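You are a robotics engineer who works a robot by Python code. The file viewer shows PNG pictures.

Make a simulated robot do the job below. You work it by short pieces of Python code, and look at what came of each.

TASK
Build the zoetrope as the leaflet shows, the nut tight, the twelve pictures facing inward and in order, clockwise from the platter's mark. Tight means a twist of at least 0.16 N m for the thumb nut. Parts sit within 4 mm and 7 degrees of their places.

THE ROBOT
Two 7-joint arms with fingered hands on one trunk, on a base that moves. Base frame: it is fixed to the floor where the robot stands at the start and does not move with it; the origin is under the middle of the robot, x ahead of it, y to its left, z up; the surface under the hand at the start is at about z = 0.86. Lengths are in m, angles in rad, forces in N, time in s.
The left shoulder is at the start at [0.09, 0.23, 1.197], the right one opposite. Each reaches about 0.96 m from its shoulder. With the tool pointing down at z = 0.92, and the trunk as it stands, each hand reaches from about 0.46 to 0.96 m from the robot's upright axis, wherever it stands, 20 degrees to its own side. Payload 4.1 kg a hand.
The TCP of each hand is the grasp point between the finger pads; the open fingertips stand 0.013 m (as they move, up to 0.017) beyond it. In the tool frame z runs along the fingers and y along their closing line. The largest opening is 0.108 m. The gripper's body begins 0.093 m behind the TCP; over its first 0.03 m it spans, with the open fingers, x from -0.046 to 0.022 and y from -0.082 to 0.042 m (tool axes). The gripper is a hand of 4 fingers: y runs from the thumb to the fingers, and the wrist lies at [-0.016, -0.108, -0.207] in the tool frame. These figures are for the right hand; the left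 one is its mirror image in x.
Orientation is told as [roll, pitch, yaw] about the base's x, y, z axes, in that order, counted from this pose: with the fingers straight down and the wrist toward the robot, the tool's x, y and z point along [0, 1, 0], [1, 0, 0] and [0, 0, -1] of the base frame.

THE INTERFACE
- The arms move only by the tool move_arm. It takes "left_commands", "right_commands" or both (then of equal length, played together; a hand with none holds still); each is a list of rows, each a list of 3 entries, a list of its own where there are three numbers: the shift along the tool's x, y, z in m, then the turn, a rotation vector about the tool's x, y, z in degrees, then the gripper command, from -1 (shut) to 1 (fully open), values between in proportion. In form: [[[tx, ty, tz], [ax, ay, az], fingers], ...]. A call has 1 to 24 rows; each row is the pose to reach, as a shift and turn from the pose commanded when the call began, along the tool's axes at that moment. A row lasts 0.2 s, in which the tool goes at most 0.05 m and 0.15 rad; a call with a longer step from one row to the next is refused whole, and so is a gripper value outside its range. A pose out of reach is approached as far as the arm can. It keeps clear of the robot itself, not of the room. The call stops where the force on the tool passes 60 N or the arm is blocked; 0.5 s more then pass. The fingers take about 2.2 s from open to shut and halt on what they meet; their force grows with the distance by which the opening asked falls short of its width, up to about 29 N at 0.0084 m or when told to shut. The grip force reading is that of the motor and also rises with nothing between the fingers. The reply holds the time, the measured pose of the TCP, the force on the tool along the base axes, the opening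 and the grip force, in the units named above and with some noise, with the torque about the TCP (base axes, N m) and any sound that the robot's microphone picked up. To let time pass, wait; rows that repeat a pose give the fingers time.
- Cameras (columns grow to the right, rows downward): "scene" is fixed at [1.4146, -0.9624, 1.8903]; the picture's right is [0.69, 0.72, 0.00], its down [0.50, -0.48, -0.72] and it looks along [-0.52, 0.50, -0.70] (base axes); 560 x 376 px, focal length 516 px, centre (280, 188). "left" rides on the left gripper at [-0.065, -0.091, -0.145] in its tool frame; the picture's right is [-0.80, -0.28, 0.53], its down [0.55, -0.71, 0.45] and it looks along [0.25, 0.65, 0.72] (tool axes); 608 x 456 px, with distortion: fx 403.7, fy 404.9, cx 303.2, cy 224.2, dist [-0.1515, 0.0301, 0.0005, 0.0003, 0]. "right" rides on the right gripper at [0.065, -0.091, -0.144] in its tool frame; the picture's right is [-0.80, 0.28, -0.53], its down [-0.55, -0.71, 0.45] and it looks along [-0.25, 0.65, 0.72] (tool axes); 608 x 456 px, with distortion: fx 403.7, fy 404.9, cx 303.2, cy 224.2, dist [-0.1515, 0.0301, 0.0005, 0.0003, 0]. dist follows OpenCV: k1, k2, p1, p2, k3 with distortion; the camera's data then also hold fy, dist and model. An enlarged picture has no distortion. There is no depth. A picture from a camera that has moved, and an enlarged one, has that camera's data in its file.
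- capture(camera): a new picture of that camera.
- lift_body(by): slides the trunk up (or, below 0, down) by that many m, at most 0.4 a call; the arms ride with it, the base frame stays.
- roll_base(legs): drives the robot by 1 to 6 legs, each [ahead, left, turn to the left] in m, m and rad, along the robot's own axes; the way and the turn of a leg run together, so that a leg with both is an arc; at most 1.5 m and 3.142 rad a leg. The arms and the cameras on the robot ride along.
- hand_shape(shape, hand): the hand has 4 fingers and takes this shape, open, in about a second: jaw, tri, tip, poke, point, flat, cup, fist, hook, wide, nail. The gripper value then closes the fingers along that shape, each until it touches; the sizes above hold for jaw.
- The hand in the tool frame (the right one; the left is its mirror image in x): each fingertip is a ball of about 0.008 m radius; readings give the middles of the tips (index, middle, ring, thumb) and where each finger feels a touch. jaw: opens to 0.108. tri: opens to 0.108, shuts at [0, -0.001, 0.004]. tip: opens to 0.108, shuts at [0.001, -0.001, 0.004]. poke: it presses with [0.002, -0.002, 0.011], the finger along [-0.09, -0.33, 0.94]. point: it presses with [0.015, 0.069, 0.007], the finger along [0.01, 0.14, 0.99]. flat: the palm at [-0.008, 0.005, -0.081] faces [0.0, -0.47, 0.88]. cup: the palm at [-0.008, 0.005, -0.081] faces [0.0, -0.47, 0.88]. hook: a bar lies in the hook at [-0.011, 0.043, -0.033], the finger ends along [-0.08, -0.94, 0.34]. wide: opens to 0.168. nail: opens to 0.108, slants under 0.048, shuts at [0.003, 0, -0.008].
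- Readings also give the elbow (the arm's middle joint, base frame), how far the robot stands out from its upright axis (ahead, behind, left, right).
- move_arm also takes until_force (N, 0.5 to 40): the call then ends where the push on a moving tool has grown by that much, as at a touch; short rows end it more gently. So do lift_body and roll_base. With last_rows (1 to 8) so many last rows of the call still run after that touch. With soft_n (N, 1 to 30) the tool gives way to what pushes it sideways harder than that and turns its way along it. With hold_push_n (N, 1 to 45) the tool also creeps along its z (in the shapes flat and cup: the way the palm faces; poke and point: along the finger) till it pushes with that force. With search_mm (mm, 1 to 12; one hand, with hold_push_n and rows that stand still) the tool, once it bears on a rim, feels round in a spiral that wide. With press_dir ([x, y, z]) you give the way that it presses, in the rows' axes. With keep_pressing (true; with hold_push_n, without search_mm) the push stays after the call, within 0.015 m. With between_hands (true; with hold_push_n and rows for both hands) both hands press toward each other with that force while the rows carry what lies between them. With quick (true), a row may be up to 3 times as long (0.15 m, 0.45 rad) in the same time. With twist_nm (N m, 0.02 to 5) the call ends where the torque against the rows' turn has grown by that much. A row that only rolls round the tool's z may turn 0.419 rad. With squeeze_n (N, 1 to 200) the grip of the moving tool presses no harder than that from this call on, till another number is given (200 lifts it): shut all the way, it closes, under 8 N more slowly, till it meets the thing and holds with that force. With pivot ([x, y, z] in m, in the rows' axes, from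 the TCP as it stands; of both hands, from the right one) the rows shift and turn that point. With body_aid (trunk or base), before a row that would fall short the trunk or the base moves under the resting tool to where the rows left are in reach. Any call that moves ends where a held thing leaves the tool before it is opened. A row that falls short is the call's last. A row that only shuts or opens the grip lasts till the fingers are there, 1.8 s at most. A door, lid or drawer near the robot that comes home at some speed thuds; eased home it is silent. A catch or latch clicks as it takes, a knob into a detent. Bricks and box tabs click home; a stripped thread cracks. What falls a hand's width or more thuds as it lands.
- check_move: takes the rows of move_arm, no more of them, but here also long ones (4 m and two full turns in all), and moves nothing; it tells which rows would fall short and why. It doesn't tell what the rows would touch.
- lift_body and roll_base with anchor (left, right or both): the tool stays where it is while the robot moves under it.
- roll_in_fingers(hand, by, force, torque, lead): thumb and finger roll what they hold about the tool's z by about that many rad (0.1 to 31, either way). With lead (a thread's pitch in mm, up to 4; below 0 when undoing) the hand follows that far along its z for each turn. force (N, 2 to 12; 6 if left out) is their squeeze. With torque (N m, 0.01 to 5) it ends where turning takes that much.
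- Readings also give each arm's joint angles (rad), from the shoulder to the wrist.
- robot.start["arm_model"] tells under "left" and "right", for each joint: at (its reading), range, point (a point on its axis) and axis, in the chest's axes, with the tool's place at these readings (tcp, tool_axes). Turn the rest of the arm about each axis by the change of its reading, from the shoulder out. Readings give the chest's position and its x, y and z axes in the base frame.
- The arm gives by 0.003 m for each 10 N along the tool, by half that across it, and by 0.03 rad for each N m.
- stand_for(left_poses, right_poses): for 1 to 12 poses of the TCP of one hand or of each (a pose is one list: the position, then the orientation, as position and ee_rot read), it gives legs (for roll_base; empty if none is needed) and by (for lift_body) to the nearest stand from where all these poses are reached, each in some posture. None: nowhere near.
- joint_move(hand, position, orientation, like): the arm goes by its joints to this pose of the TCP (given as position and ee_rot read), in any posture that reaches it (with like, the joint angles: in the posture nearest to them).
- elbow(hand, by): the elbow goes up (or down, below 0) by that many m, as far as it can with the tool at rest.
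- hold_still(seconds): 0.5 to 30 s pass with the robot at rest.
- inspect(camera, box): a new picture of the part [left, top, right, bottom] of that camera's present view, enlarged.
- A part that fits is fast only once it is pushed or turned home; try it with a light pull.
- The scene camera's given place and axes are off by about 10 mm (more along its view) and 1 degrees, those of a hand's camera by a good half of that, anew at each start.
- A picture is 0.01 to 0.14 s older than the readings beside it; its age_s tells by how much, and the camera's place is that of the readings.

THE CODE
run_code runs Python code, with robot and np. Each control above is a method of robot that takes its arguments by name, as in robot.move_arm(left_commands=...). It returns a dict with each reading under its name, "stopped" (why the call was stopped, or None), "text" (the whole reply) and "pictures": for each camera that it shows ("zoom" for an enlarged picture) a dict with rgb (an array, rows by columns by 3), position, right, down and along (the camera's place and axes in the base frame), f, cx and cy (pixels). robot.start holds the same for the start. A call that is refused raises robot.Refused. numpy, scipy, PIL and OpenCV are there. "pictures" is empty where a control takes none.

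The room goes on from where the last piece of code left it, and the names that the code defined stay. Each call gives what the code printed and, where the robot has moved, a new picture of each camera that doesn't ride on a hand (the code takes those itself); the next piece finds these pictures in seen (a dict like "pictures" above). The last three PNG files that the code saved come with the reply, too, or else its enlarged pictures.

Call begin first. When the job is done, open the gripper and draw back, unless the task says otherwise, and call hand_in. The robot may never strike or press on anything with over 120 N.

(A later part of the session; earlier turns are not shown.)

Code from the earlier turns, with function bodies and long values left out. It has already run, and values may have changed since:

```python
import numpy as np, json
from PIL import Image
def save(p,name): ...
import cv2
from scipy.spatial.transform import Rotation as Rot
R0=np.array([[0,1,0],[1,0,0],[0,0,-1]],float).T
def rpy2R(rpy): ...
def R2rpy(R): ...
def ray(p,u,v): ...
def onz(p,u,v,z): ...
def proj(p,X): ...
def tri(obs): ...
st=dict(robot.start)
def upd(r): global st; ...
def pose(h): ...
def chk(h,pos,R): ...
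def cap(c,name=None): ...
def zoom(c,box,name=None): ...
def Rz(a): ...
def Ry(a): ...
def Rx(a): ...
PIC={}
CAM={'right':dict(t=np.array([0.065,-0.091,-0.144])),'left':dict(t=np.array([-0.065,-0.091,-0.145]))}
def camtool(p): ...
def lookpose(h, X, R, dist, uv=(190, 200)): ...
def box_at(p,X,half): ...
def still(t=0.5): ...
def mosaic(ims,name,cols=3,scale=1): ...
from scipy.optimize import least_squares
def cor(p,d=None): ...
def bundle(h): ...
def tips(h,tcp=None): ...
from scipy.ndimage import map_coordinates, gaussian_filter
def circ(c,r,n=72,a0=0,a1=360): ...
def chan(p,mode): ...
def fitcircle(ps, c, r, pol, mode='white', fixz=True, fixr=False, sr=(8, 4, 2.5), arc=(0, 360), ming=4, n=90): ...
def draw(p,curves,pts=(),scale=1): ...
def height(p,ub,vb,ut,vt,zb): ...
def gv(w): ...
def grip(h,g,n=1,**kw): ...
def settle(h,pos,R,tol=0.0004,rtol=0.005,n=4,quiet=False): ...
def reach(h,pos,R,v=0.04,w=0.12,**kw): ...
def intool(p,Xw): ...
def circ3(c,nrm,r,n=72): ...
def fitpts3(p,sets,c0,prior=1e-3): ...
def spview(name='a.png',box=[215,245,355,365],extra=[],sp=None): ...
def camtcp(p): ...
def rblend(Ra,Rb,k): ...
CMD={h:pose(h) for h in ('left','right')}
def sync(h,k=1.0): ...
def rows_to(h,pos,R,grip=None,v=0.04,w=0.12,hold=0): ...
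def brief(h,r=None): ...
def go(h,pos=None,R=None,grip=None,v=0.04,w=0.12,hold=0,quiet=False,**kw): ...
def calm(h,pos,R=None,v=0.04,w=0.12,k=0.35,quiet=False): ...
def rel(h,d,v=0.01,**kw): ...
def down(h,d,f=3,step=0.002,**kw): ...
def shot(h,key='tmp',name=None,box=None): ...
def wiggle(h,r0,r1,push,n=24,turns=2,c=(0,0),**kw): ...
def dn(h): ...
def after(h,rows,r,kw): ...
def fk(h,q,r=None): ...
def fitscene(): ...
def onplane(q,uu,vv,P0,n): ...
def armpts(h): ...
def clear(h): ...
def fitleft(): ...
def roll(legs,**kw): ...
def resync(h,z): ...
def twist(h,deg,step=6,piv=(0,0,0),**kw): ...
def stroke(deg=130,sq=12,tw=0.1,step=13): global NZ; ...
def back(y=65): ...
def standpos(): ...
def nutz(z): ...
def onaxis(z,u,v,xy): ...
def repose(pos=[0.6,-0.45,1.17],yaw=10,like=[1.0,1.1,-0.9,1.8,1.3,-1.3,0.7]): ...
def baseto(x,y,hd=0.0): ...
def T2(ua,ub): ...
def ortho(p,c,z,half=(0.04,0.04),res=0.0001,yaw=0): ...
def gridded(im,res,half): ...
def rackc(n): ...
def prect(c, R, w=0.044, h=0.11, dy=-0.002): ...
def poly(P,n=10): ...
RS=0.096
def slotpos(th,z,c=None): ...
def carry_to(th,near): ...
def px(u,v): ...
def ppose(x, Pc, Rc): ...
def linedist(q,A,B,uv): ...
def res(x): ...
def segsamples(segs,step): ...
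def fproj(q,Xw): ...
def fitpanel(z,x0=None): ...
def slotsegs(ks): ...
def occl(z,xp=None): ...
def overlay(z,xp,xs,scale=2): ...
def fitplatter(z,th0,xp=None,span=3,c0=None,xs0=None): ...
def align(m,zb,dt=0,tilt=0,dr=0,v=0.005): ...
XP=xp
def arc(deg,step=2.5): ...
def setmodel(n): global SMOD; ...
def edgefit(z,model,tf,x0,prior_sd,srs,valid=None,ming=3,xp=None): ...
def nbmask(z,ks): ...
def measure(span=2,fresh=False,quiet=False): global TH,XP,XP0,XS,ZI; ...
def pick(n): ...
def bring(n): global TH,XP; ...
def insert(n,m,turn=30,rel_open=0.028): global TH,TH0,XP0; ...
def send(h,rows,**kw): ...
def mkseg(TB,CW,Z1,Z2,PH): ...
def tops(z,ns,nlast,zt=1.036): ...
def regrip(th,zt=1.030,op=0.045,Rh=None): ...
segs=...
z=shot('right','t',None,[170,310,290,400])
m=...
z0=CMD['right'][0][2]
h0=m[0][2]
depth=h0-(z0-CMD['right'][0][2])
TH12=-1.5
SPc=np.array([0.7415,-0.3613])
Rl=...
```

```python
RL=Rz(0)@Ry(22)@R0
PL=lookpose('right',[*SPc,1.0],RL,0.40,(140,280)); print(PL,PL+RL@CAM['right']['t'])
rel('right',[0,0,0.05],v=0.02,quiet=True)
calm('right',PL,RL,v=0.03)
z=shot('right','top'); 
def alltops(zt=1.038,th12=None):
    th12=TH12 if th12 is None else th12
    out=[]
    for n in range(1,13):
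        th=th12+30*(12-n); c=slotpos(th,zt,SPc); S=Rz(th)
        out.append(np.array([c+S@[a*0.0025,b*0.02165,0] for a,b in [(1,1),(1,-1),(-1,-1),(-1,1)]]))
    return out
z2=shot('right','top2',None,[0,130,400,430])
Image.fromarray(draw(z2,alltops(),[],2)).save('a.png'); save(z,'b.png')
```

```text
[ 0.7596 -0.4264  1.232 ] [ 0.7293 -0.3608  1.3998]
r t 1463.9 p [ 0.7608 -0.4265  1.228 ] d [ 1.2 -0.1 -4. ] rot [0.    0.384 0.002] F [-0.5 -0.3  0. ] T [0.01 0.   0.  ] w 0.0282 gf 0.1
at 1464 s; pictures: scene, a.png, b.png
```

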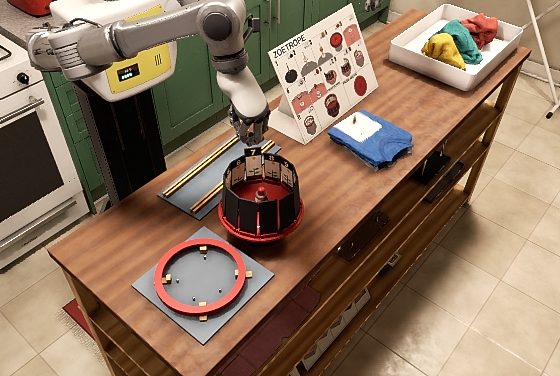

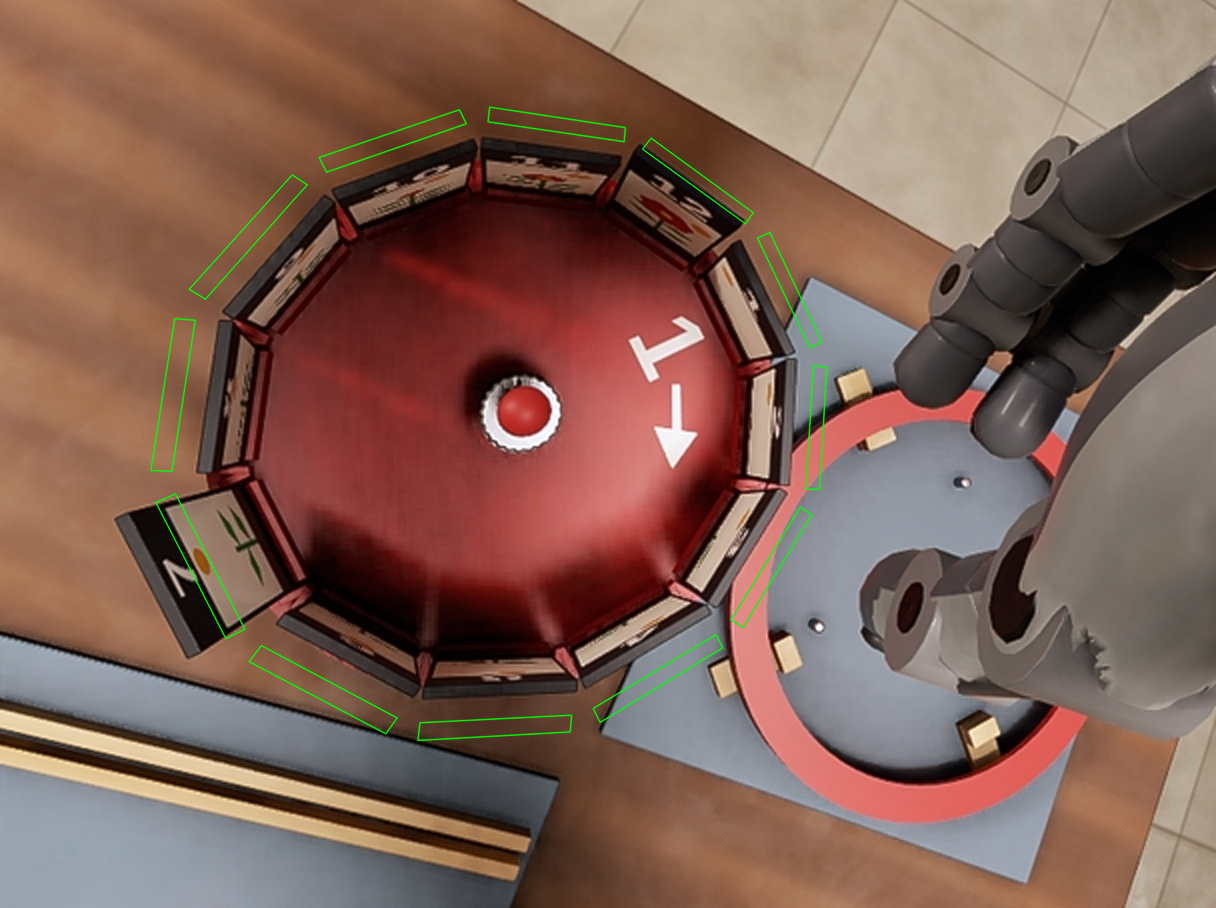

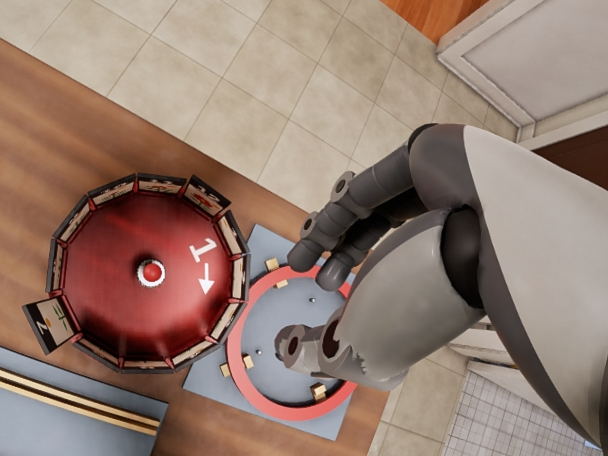

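```python
print(list(PIC.keys()))
RC=np.array([0.7733,-0.5812])
Rl=Rz(-50)@Ry(0)@R0
for yaw,pit,dist in [(-50,0,0.28),(-60,-10,0.28),(-40,-15,0.3)]:
    Rl=Rz(yaw)@Ry(pit)@R0
    P=lookpose('right',[*RC,0.885],Rl,dist,(170,250)); print(P,P+Rl@CAM['right']['t'],chk('right',P,Rl)['text'][:200])
```

```text
['t1', 't1a', 't1b', 't1c', 'c0', 'c0z', 'c1', 'c1z', 'c2', 'c2z', 'c5', 'c5z', 'c4', 'c4z', 'c6', 'c6z', 'c3', 'c3z', 'c7', 'c7z', 'tmp', 's0', 's0z', 's1', 's1z', 's2', 's2z', 's3', 's3z', 's4', 's4z', 's5', 's5z', 's6', 's6z', 's7', 's7z', 'w1near', 'held', 'spnear', 'l0', 'l0z', 'l1', 'l1z', 'l5', 'l5z', 'l3', 'l3z', 'l4', 'l4z', 'pl0', 'p0', 'p0z', 'p1', 'p1z', 'p2', 'p2z', 'sl1', 'sl2', 'plheld', 'plA', 'side', 'k0z', 'k1z', 'side2', 'r1', 'r1z', 'r5', 'r5z', 'r4', 'r4z', 'q0', 'q0z', 'q1', 'q1z', 'ins', 'pk', 'u0', 'u1', 'done', 'v0f', 'v0', 'v1f', 'v1', 'sc', 't', 'top', 'top2']
[ 0.6983 -0.5857  0.9856] [ 0.6901 -0.4739  1.1299] every row is in reach
right fingertips at the last pose, as now bent (base frame): [[0.721, -0.595, 0.98], [0.706, -0.608, 0.981], [0.673, -0.596, 1.045], [0.684, -0.569, 0.982]]
[ 0.6903 -0.558   0.9763] [ 0.6898 -0.426   1.1026] every row is in reach
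right fingertips at the last pose, as now bent (base frame): [[0.711, -0.572, 0.974], [0.694, -0.581, 0.975], [0.658, -0.555, 1.033], [0.679, -0.539, 0.969]]
[ 0.671  -0.5736  0.985 ] [ 0.6174 -0.443   1.1008] every row is in reach
right fingertips at the last pose, as now bent (base frame): [[0.695, -0.58, 0.985], [0.683, -0.594, 0.986], [0.636, -0.579, 1.04], [0.655, -0.56, 0.976]]
at 1464 s; pictures: scene
```

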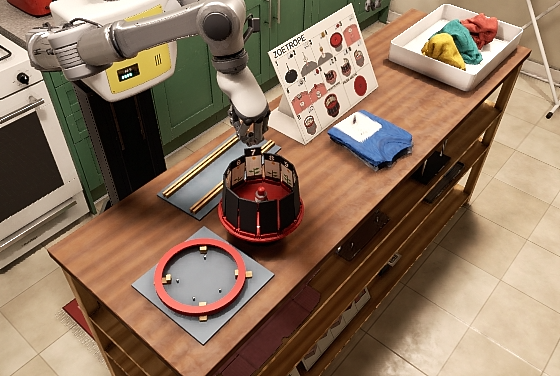

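```python
ks=[k for k in PIC if k.endswith('z') or k in('t1a','t1b','t1c','w1near','spnear','side','side2')]
ims=[]
for k in ks:
    im=cv2.resize(PIC[k]['rgb'],(304,228),interpolation=cv2.INTER_AREA); cv2.putText(im,k,(5,20),0,0.7,(0,255,0),2); ims.append(im)
mosaic(ims,'a.png',6)
import os; print(os.listdir('.'))
```

```text
['now.json', '.link', '.new', 'a.png', '.mark', 'c.png', '.shown', 'printed.txt', 'pics', 'b.png']
at 1464 s; pictures: a.png
```

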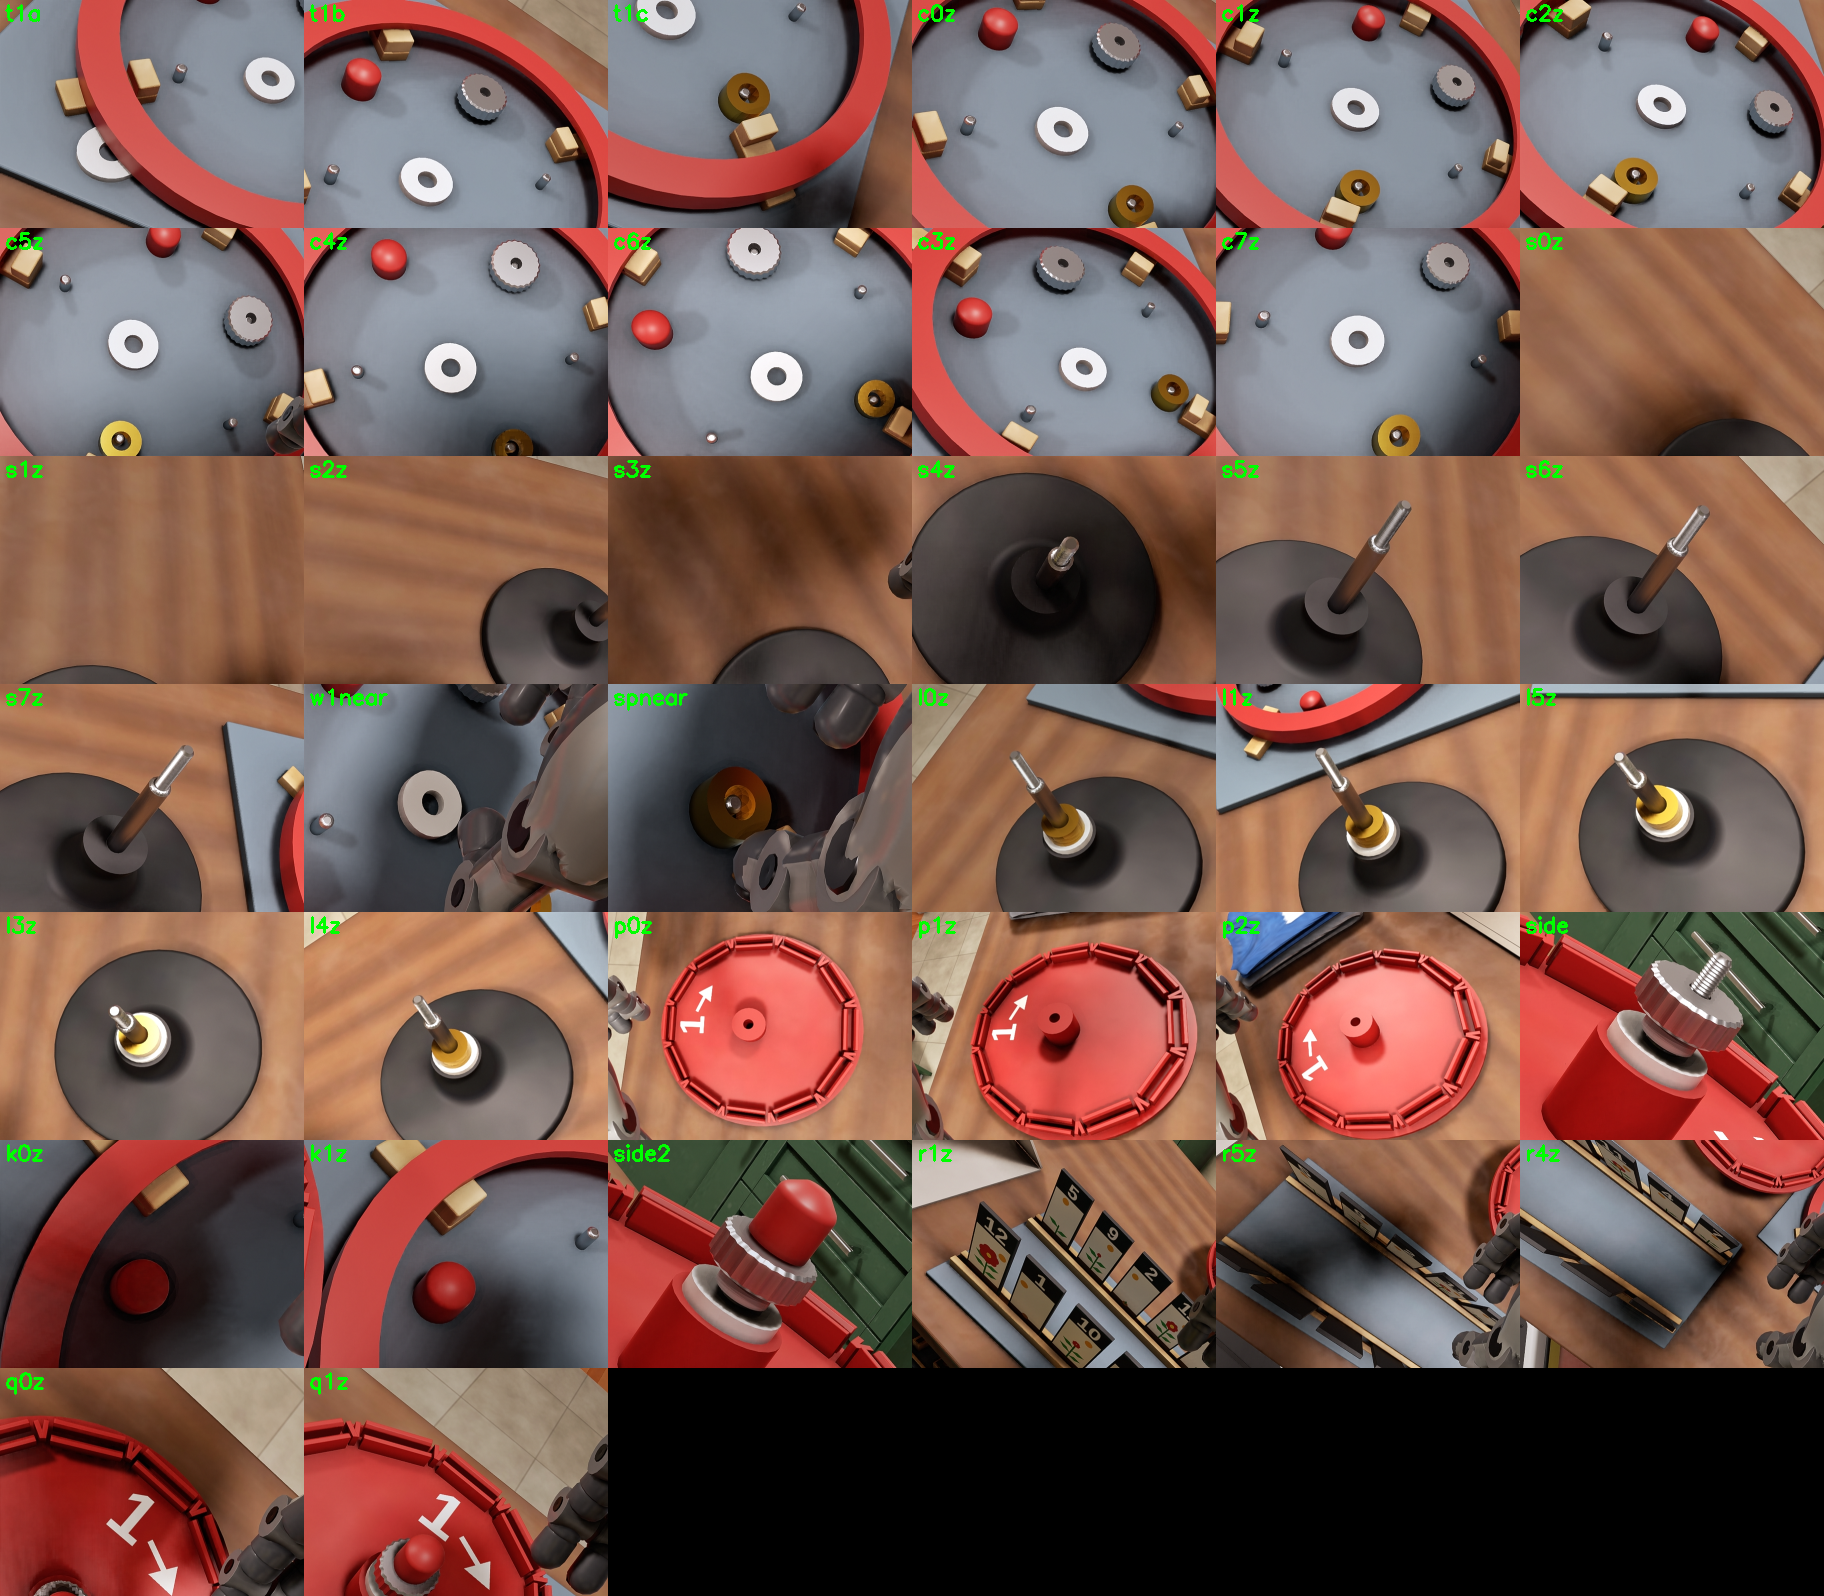

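```python
g=lambda p:(255*(p['rgb']/255.)**0.6).astype(np.uint8)
mosaic([g(PIC[k]) for k in ('t1b','t1c','k1z','c3z')],'a.png',2)
```

```text
at 1464 s; pictures: a.png
```

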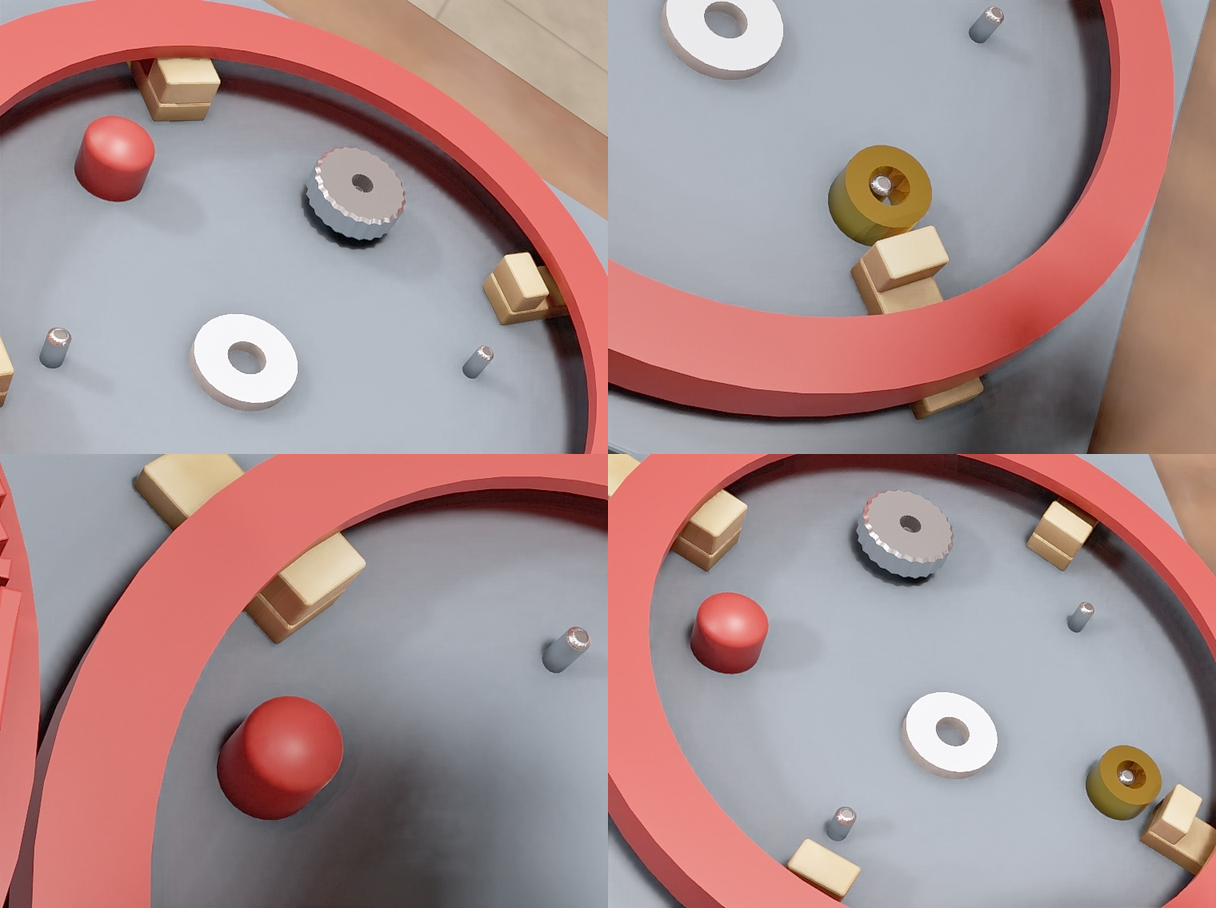

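```python
RG=Rz(5)@R0
gp=lambda c,z,az=185,r=0.097:np.array([c[0]+r*np.cos(np.radians(az)),c[1]+r*np.sin(np.radians(az)),z])
grip('right',gv(0.040),1)
r=go('right',[0.69,-0.59,1.17],RG,v=0.035)
r=calm('right',gp(RC,1.00),RG,v=0.03,k=0.5); print(st['right_joint angles'],st['right_elbow'])
z=shot('right','rg0')
xo,e=fitcircle([z],[*RC,0.8924],0.106,0,mode='R',sr=(5,3,2),arc=(-60,100)); print(xo,e)
xi,e=fitcircle([z],[*RC,0.8924],0.088,0,mode='R',sr=(5,3,2),arc=(100,260)); print(xi,e)
Image.fromarray(draw(z,[circ([*RC,0.8924],0.106),circ([*RC,0.8924],0.088)],[gp(RC,0.8924)],2)).save('a.png')
```

```text
r t 1466.4 p [ 0.6924 -0.5892  1.1689] d [ 2.4  0.8 -1.1] rot [0.002 0.003 0.087] F [-0.4  0.6  0.1] T [ 0.04 -0.01 -0.02] w 0.0387 gf 0.0
r t 1469.3 p [ 0.6777 -0.5917  1.0006] d [ 1.  -2.   0.6] rot [0.002 0.003 0.087] F [ 0.7  0.4 -0.1] T [-0.01 -0.01  0.  ] w 0.0387 gf 0.1
[1.395, 1.342, -1.396, 2.084, 1.075, -1.049, 1.145] [0.3349, -0.8416, 1.2263]
[ 0.7733 -0.5823  0.8924  0.1073] (68, 0.37)
[ 0.7732 -0.5813  0.8924  0.0887] (78, 0.138)
at 1469 s; pictures: scene, a.png
```

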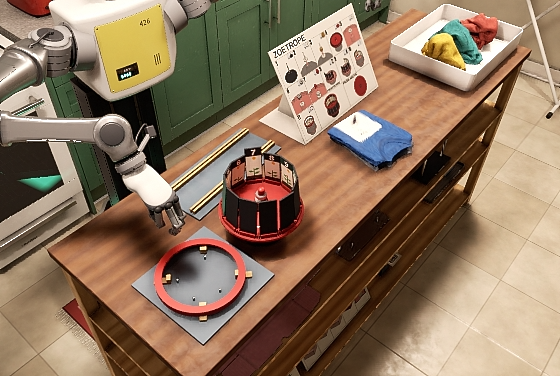

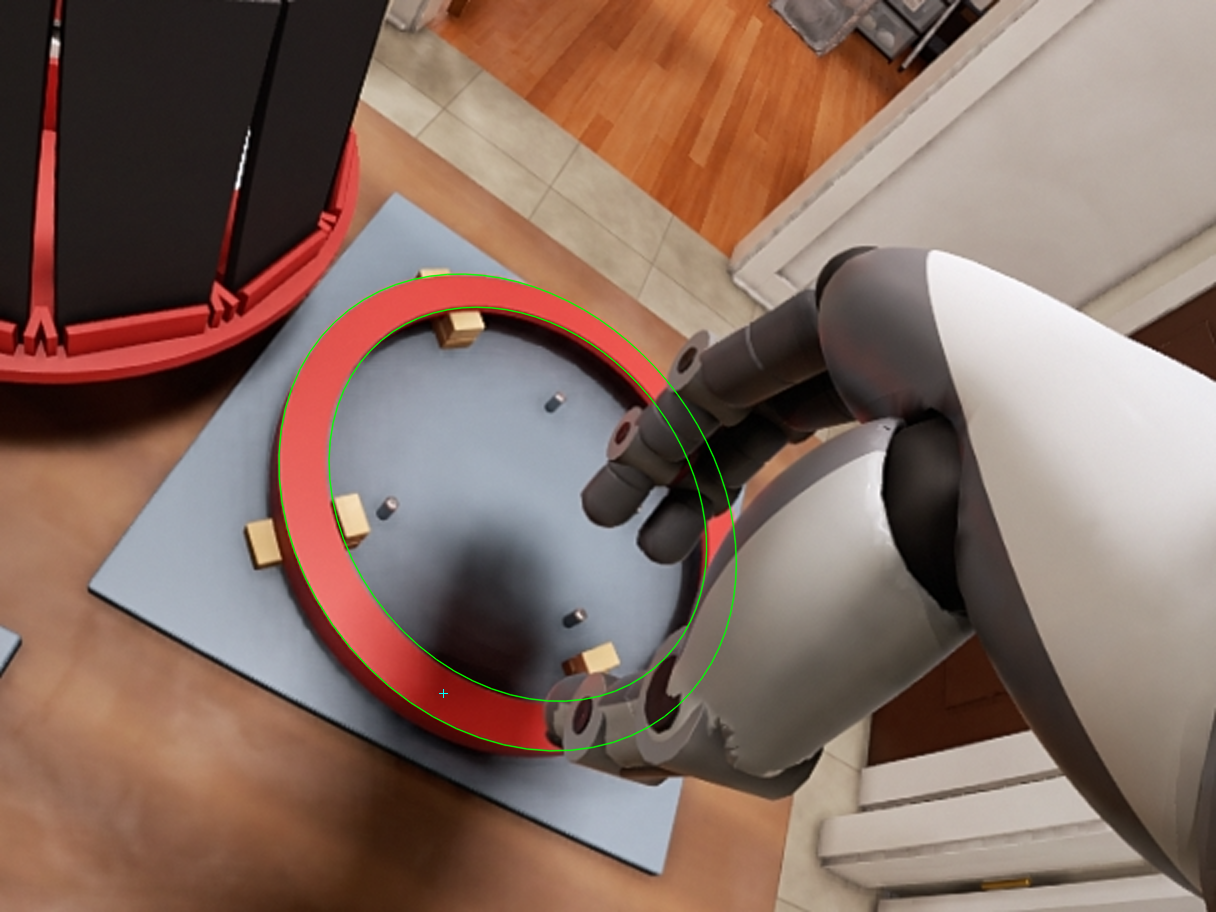

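```python
r=calm('right',gp(RC,0.925,r=0.0975),RG,v=0.02,k=0.5)
z=shot('right','rg1'); Pc,Rc=z['ctcp']
xi,e=fitcircle([z],[*RC,0.8924],0.0885,0,mode='R',sr=(5,3,2),arc=(20,190),fixr=True); print(xi,e,Pc)
t=gp(xi,0.925,r=0.0975)-Pc; print(t)
F0=np.array(still(1.0)['right_contact_force']); T0=np.array(st['right_torque']); print(F0,T0)
P=CMD['right'][0]
r=go('right',[P[0]+t[0],P[1]+t[1],0.8925],None,v=0.004,until_force=3,hold=1); 
z=shot('right','rg2',None,[100,200,440,456])
Image.fromarray(draw(z,[circ([*RC,0.8924],0.1065),circ([*RC,0.8924],0.0885)],tips('right'),2)).save('a.png')
```

```text
r t 1471.2 p [ 0.6741 -0.5893  0.9257] d [-2.1  0.4  0.7] rot [0.003 0.003 0.087] F [-0.4  0.7  0.6] T [ 0.   -0.01 -0.02] w 0.0387 gf 0.0
[ 0.7738 -0.5806  0.8924  0.0885] (88, 0.222) [ 0.6741 -0.589   0.9256]
[ 0.0026 -0.0001 -0.0006]
[-0.3 -0.1  0.2] [-0.05 -0.01  0.  ]
r t 1474.3 p [ 0.6783 -0.5871  0.892 ] d [ 0.6  2.5 -0.5] rot [0.003 0.003 0.087] F [-0.5  0.6 -0.3] T [ 0.03 -0.03 -0.01] w 0.0387 gf 0.0
at 1474 s; pictures: scene, a.png
```

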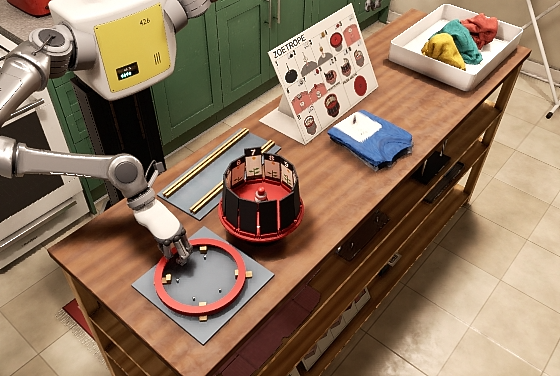

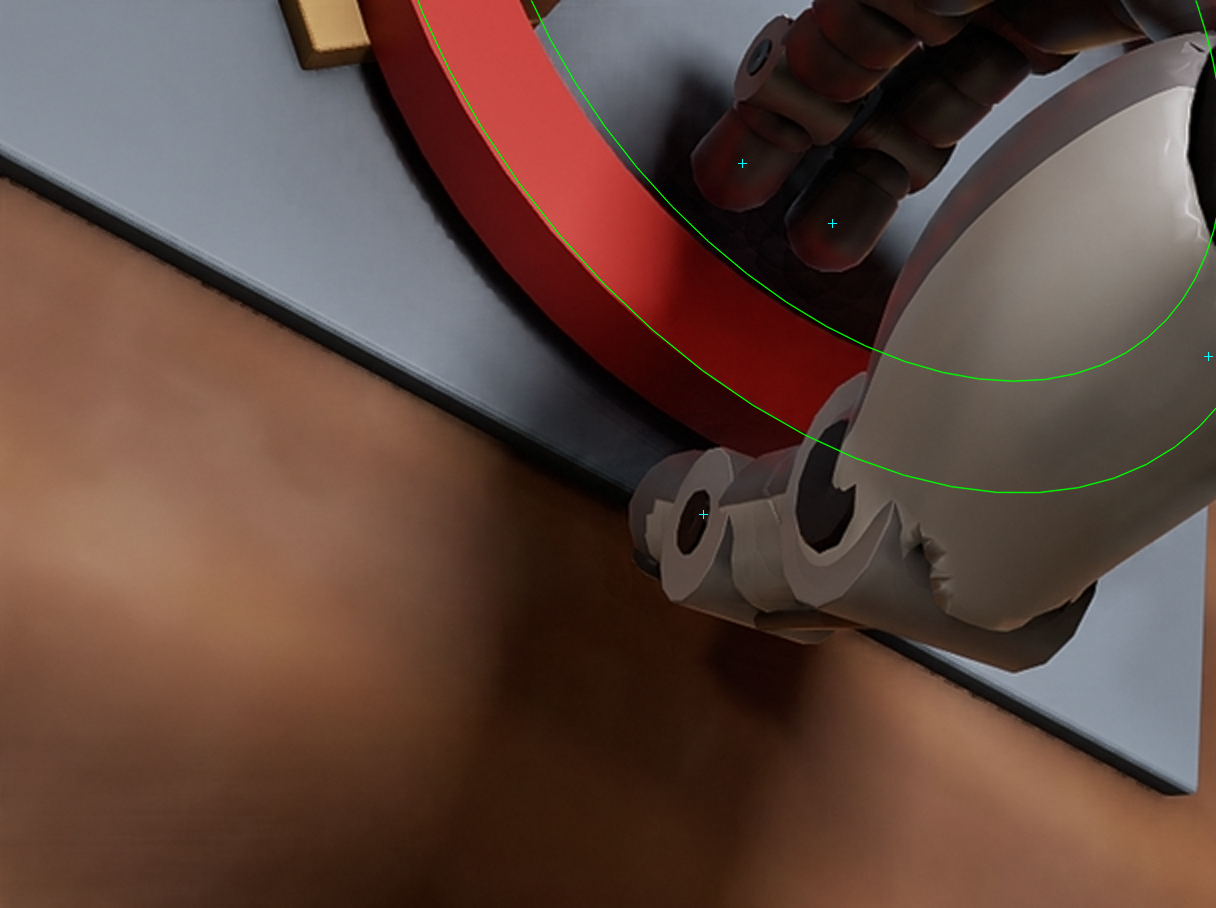

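```python
r=send('right',[[[0,0,0],[0,0,0],-1]]*3,squeeze_n=16); brief('right'); print(r.get('right_touch'),r['right_fingertips'])
still(); brief('right')
r=rel('right',[0,0,0.02],v=0.004,until_force=5)
still(2.0); brief('right'); print(st.get('right_touch'))
z=shot('right','rg3')
zs=zoom('scene',[120,200,280,320])
mosaic([draw(z,[circ([*RC,0.9124],0.1065),circ([*RC,0.9124],0.0885)],tips('right'),1),zs],'a.png',2)
```

```text
r t 1476.2 p [ 0.6782 -0.5872  0.892 ] d [ 0.5  2.4 -0.5] rot [0.003 0.003 0.087] F [ 0.3 -0.7  0.5] T [ 0.01  0.01 -0.01] w 0.0138 gf 11.2
[[0.0099, 0.0072, 0.0039], [-0.0107, 0.0049, 0.0045], None, [-0.001, -0.0098, 0.0047]] [[0.01, 0.0121, 0.004], [-0.0106, 0.01, 0.0044], [-0.0265, -0.0071, -0.0635], [-0.0004, -0.0156, 0.0033]]
r t 1476.7 p [ 0.6782 -0.5872  0.8922] d [ 0.5  2.4 -0.3] rot [0.003 0.003 0.085] F [-1.  -0.6 -0.1] T [ 0.02  0.   -0.03] w 0.0125 gf 11.2
r t 1478.4 p [ 0.6801 -0.588   0.9118] d [ 2.4  1.6 -0.7] rot [0.002 0.005 0.087] F [ 0.4 -0.2 -1.2] T [-0.03  0.05  0.02] w 0.0121 gf 11.7
r t 1480.4 p [ 0.6799 -0.5881  0.9116] d [ 2.2  1.5 -0.9] rot [0.003 0.005 0.087] F [ 0.1  0.  -0.2] T [0.   0.09 0.02] w 0.0122 gf 11.2
[[0.0103, 0.0076, 0.0038], [-0.0112, 0.0062, 0.0035], None, [-0.0008, -0.0105, 0.0048]]
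at 1480 s; pictures: scene, a.png
```

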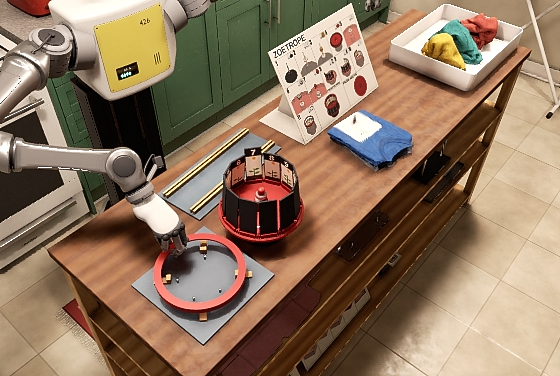

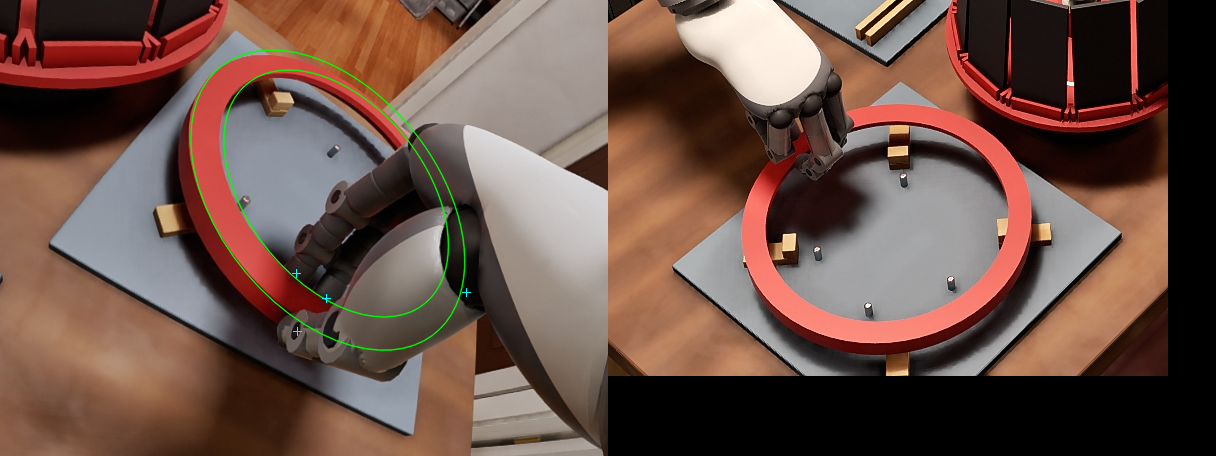

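```python
RO,RI,RH=0.1065,0.0885,0.015
def ringmodel(parts,n=120):
    P=[];Tn=[];N=[];Ch=[]
    for r,zz,sg,a0,a1 in parts:
        for a in np.radians(np.arange(a0,a1,360/n)):
            er=np.array([np.cos(a),np.sin(a),0]); P.append(r*er+[0,0,zz]); Tn.append([-er[1],er[0],0]); N.append(sg*er if sg in (1,-1) else [0,0,-1]); Ch.append(0)
    return np.array(P),np.array(Tn,float),np.array(N,float),np.array(Ch)
def redness(p):
    a=p['rgb'].astype(float); R_=a[...,0]; o=(a[...,1]+a[...,2])/2
    return cv2.GaussianBlur((R_-o),(0,0),0.8)
z=shot('right','rg3',None,[150,30,430,360])
Image.fromarray(cv2.resize((255*(z['rgb']/255.)**0.7).astype(np.uint8),None,fx=2,fy=2)).save('a.png'); print(z['rgb'].shape,z['f'])
still(3.0); z2=shot('right','rg4',None,[150,30,430,360])
Image.fromarray(np.clip(128+3*(z2['rgb'].astype(int)-z['rgb']),0,255).astype(np.uint8)).save('b.png')
```

```text
(454, 608, 3) 528.8
at 1483 s; pictures: scene, a.png, b.png
```

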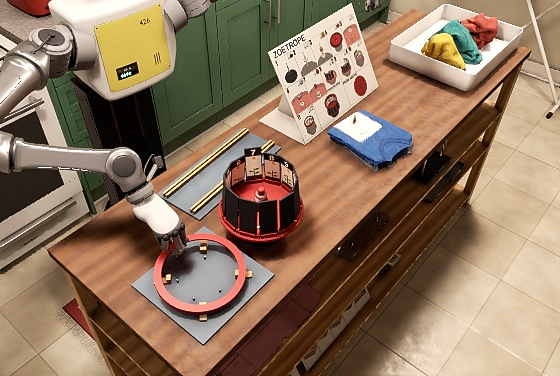

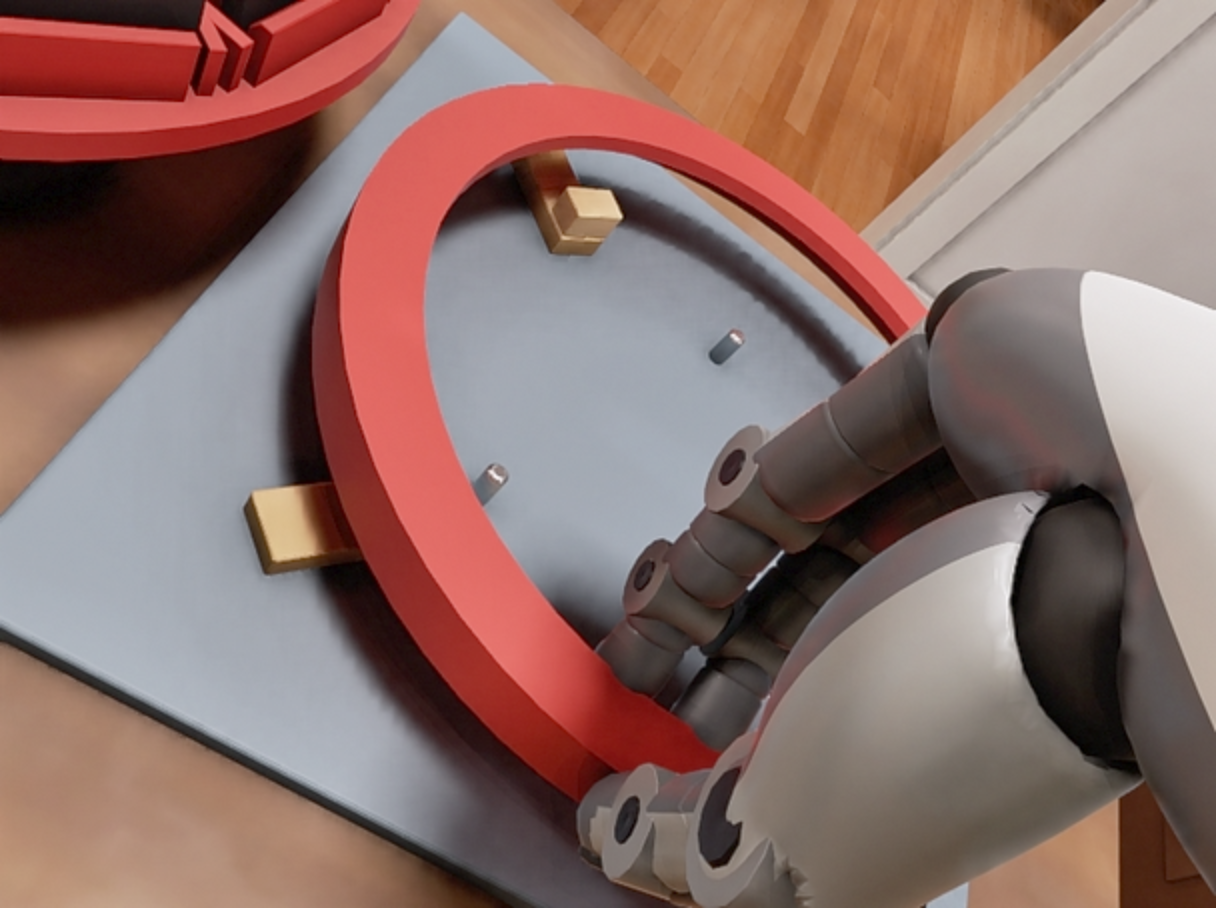

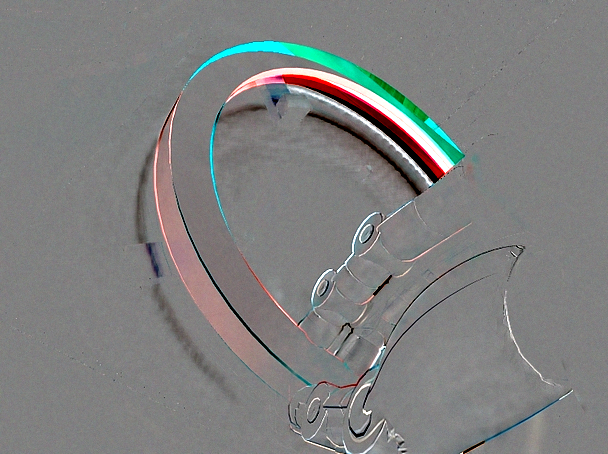

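```python
r=go('right',[*CMD['right'][0][:2],0.8935],None,v=0.004,until_force=3,hold=1)
r=grip('right',gv(0.038),2); brief('right')
r=go('right',[*CMD['right'][0][:2],0.925],None,v=0.01)
RG2=Rz(5)@Ry(-10)@R0
print(RG2)
r=calm('right',gp(RC,0.93,r=0.0975),RG2,v=0.02,k=0.5)
z=shot('right','rg1'); Pc,Rc=z['ctcp']
xi,e=fitcircle([z],[*RC,0.8924],0.0885,0,mode='R',sr=(8,5,3,2),arc=(20,190),fixr=True); print(xi,e,Pc)
Image.fromarray(draw(z,[circ(xi[:3],0.1065),circ(xi[:3],0.0885)],tips('right'),2)).save('a.png')
```

```text
r t 1485.1 p [ 0.6782 -0.5884  0.8935] d [0.5 1.2 0. ] rot [0.003 0.003 0.085] F [ 0.5 -0.4 -0.1] T [0.01 0.   0.01] w 0.0118 gf 11.0
r t 1486.9 p [ 0.6782 -0.5884  0.8937] d [0.5 1.2 0.2] rot [0.002 0.003 0.087] F [-0.1 -0.5  0.4] T [0.03 0.02 0.02] w 0.0371 gf 0.0
r t 1488.1 p [ 0.6807 -0.5863  0.9234] d [ 3.   3.3 -1.6] rot [0.002 0.001 0.087] F [-0.1 -0.3 -0.4] T [-0.01  0.   -0.01] w 0.0371 gf 0.1
[[-0.0872  0.9811  0.173 ]
 [ 0.9962  0.0858  0.0151]
 [ 0.      0.1736 -0.9848]]
r t 1489.8 p [ 0.6784 -0.5888  0.9277] d [ 2.2  0.9 -2.3] rot [-0.003 -0.177  0.089] F [ 0.  -0.1 -1.3] T [0.   0.02 0.01] w 0.0371 gf 0.0
[ 0.7728 -0.5804  0.8924  0.0885] (89, 0.164) [ 0.6788 -0.5888  0.9284]
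at 1490 s; pictures: scene, a.png
```

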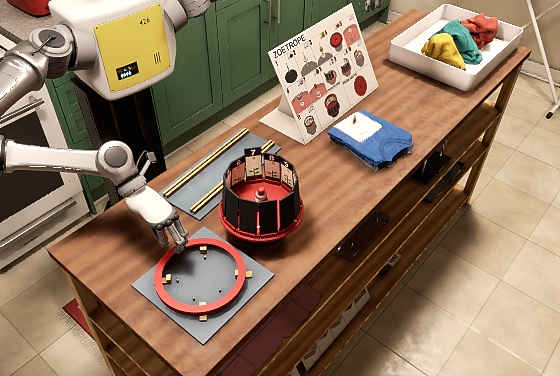

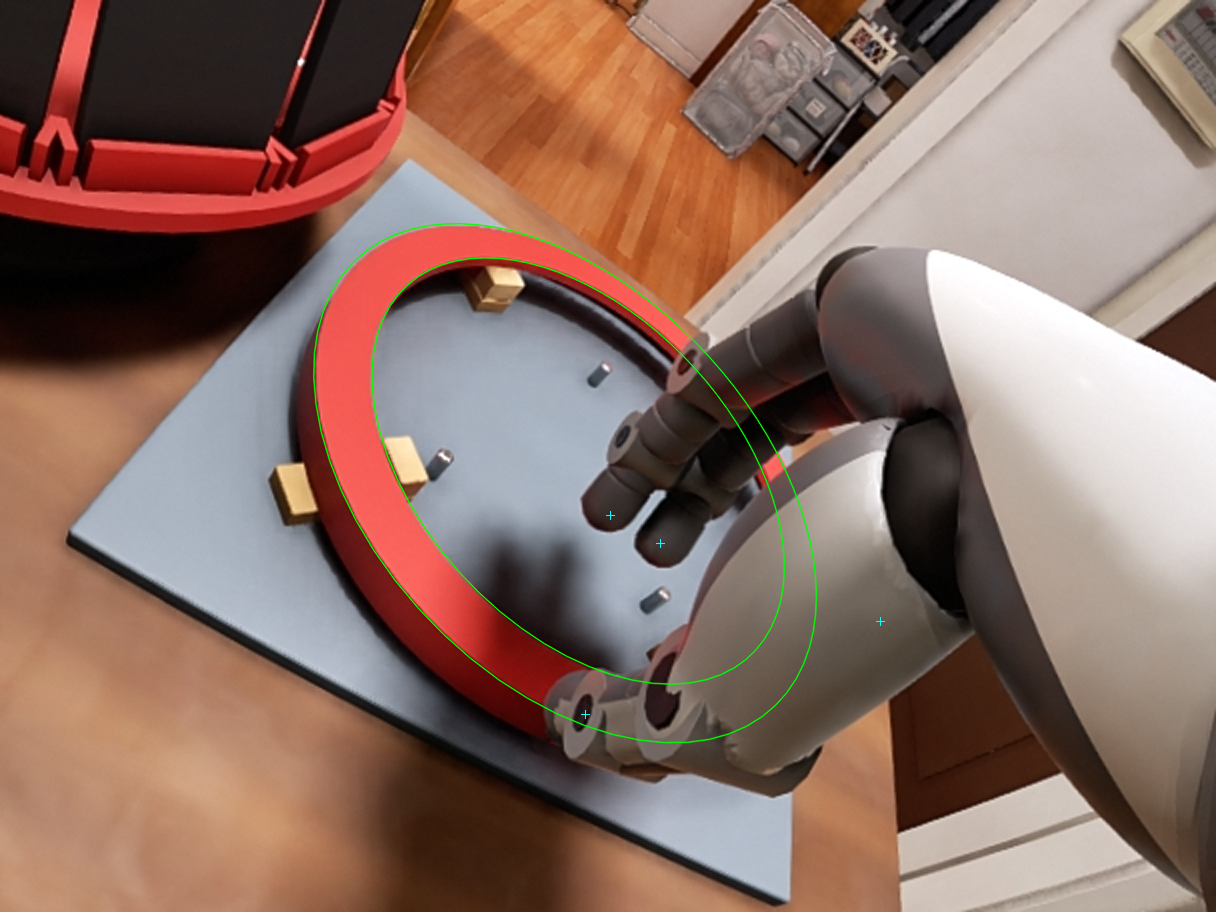

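```python
def redch(p):
    f=p['rgb'].astype(float); return gaussian_filter(f[...,0]-(f[...,1]+f[...,2])/2,0.8)
def ringparts(c,R,q):
    # silhouette samples: (points, tangents, outward normals) in the ring's frame
    o=R.T@(q['position']-c); P=[];Tn=[];N=[];K=[]
    for a in np.radians(np.arange(0,360,2.)):
        er=np.array([np.cos(a),np.sin(a),0]); et=np.array([-er[1],er[0],0]); ez=np.array([0,0,1.])
        fo=(o-RO*er)@er; fi=(o-RI*er)@er
        if fo<-0.015: P.append(RO*er); Tn.append(et); N.append(er); K.append(0)
        if fo>0.015: P.append(RO*er-RH*ez); Tn.append(et); N.append(-ez); K.append(0); P.append(RO*er); Tn.append(et); N.append(er); K.append(1)
        if fi>0.015: P.append(RI*er); Tn.append(et); N.append(-er); K.append(0)
        if fi<-0.03: P.append(RI*er); Tn.append(et); N.append(-er); K.append(1)
    return np.array(P),np.array(Tn),np.array(N),np.array(K)
def rpose(x): return x[:3],Rot.from_rotvec([x[3],x[4],0]).as_matrix()
def fitring(zs,x0,srs=(12,8,5,3,2),valids=None,sd=(0.01,0.01,0.01,0.2,0.2)):
    x=np.array(x0,float); x00=x.copy(); sd=np.array(sd)
    D=[(cor(z),gaussian_filter(z['rgb'][...,0].astype(float),0.8),redch(z)) for z in zs]
    for s in srs:
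        obs=[]
        for j,(q,gR,gC) in enumerate(D):
            c,R=rpose(x); P,Tn,N,K=ringparts(c,R,q); Pw=c+P@R.T; uv=fproj(q,Pw); tg=fproj(q,Pw+1e-4*Tn@R.T)-uv; nn=fproj(q,Pw+1e-4*N@R.T)-uv
            nr=np.stack([tg[:,1],-tg[:,0]],1); nr/=np.linalg.norm(nr,axis=1)[:,None]; nr*=np.sign((nn*nr).sum(1))[:,None]
            t=np.arange(-s,s+.01,0.25); g=uv[:,None]+nr[:,None]*t[None,:,None]
            val=np.where((K==1)[:,None],*[map_coordinates(G_,[g[...,1],g[...,0]],order=1,cval=np.nan) for G_ in (gR,gC)])
            gr=np.nan_to_num(-np.gradient(val,0.25,axis=1)); k=(gr*(1-0.3*(t/s)**2)).argmax(1); ok=(gr.max(1)>4)&(k>0)&(k<len(t)-1)
            if s>5: ok&=K==0
            if valids and valids[j] is not None: ok&=valids[j](uv,Pw)
            obs.append((q,P[ok],g[np.arange(len(P)),k][ok],nr[ok]))
        raw=lambda y:np.concatenate([((fproj(q,y[:3]+P@rpose(y)[1].T)-e)*n_).sum(1) for q,P,e,n_ in obs])
        w=np.ones(len(raw(x))); fs=max(0.7,s/4)
        for it in range(4):
            x=least_squares(lambda y:np.concatenate([raw(y)*w,(y-x00)/sd]),x,x_scale=[.001]*3+[.01]*2,max_nfev=5).x; w=1/np.sqrt(1+(raw(x)/fs)**2)
    r_=np.abs(raw(x)); return x,(len(r_),int((r_<1).sum()),round(float(np.median(r_)),2))
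def ringcurves(x):
    c,R=rpose(x); return [c+circ([0,0,zz],r,120)@R.T for r,zz in[(RO,0),(RI,0),(RO,-RH)]]
t=gp(xi,0.925,r=0.0975)-Pc; P=CMD['right'][0]
r=go('right',[P[0]+t[0],P[1]+t[1],0.8903],None,v=0.004,until_force=3,hold=1)
BX=[120,10,440,370]
z=shot('right','rg5',None,BX); XR,e=fitring([z],[*xi[:3],0,0],valids=[occl(z)]); print('rest',XR,e)
r=send('right',[[[0,0,0],[0,0,0],-1]]*4,squeeze_n=25); brief('right'); print(r.get('right_touch'),r['right_fingertips'])
z=shot('right','rg5',None,BX); XR,e=fitring([z],XR,valids=[occl(z)]); print('grip',XR,e)
r=rel('right',[0,0,0.015],v=0.005,until_force=5); XR[2]+=0.015
for i in range(3):
    still(1.0); z=shot('right','rg5',None,BX); XR,e=fitring([z],XR,valids=[occl(z)]); print(st['time'],XR[:3],np.degrees(XR[3:]),e,st['right_gripper_force'])
Image.fromarray(draw(z,ringcurves(XR),tips('right'),2)).save('a.png')
```

```text
r t 1492.1 p [ 0.6732 -0.5881  0.8893] d [-1.   1.3 -1. ] rot [-0.003 -0.177  0.089] F [ 0.  -0.7  0.5] T [-0.02  0.    0.02] w 0.0371 gf 0.1
rest [ 0.7739 -0.5805  0.8921 -0.0049 -0.0073] (200, 196, 0.27)
r t 1494.2 p [ 0.6733 -0.5889  0.8891] d [-0.9  0.5 -1.2] rot [-0.003 -0.175  0.089] F [-0.6 -0.9 -0.6] T [ 0.01  0.03 -0.02] w 0.01 gf 24.4
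[[0.0087, 0.0083, 0.0034], [-0.0093, 0.0074, 0.0027], None, [-0.0001, -0.0083, 0.0039]] [[0.008, 0.0123, 0.0051], [-0.009, 0.0118, 0.0041], [-0.0268, -0.0066, -0.0663], [-0.0005, -0.0128, 0.0031]]
grip [ 0.7736 -0.5818  0.8919 -0.0062 -0.0058] (200, 195, 0.29)
r t 1495.5 p [ 0.6745 -0.5883  0.9053] d [0.3 1.1 0. ] rot [-0.003 -0.175  0.089] F [ 0.1  0.4 -0.4] T [-0.03  0.06  0.04] w 0.0093 gf 25.4
1496.5 [ 0.7724 -0.5764  0.9082] [-0.0655 -0.0238] (207, 196, 0.28) 25.2
1497.5 [ 0.7722 -0.5763  0.9083] [-0.0543 -0.0161] (207, 193, 0.26) 25.2
1498.5 [ 0.7723 -0.5763  0.9083] [-0.0357 -0.0423] (207, 198, 0.27) 24.6
at 1499 s; pictures: scene, a.png
```

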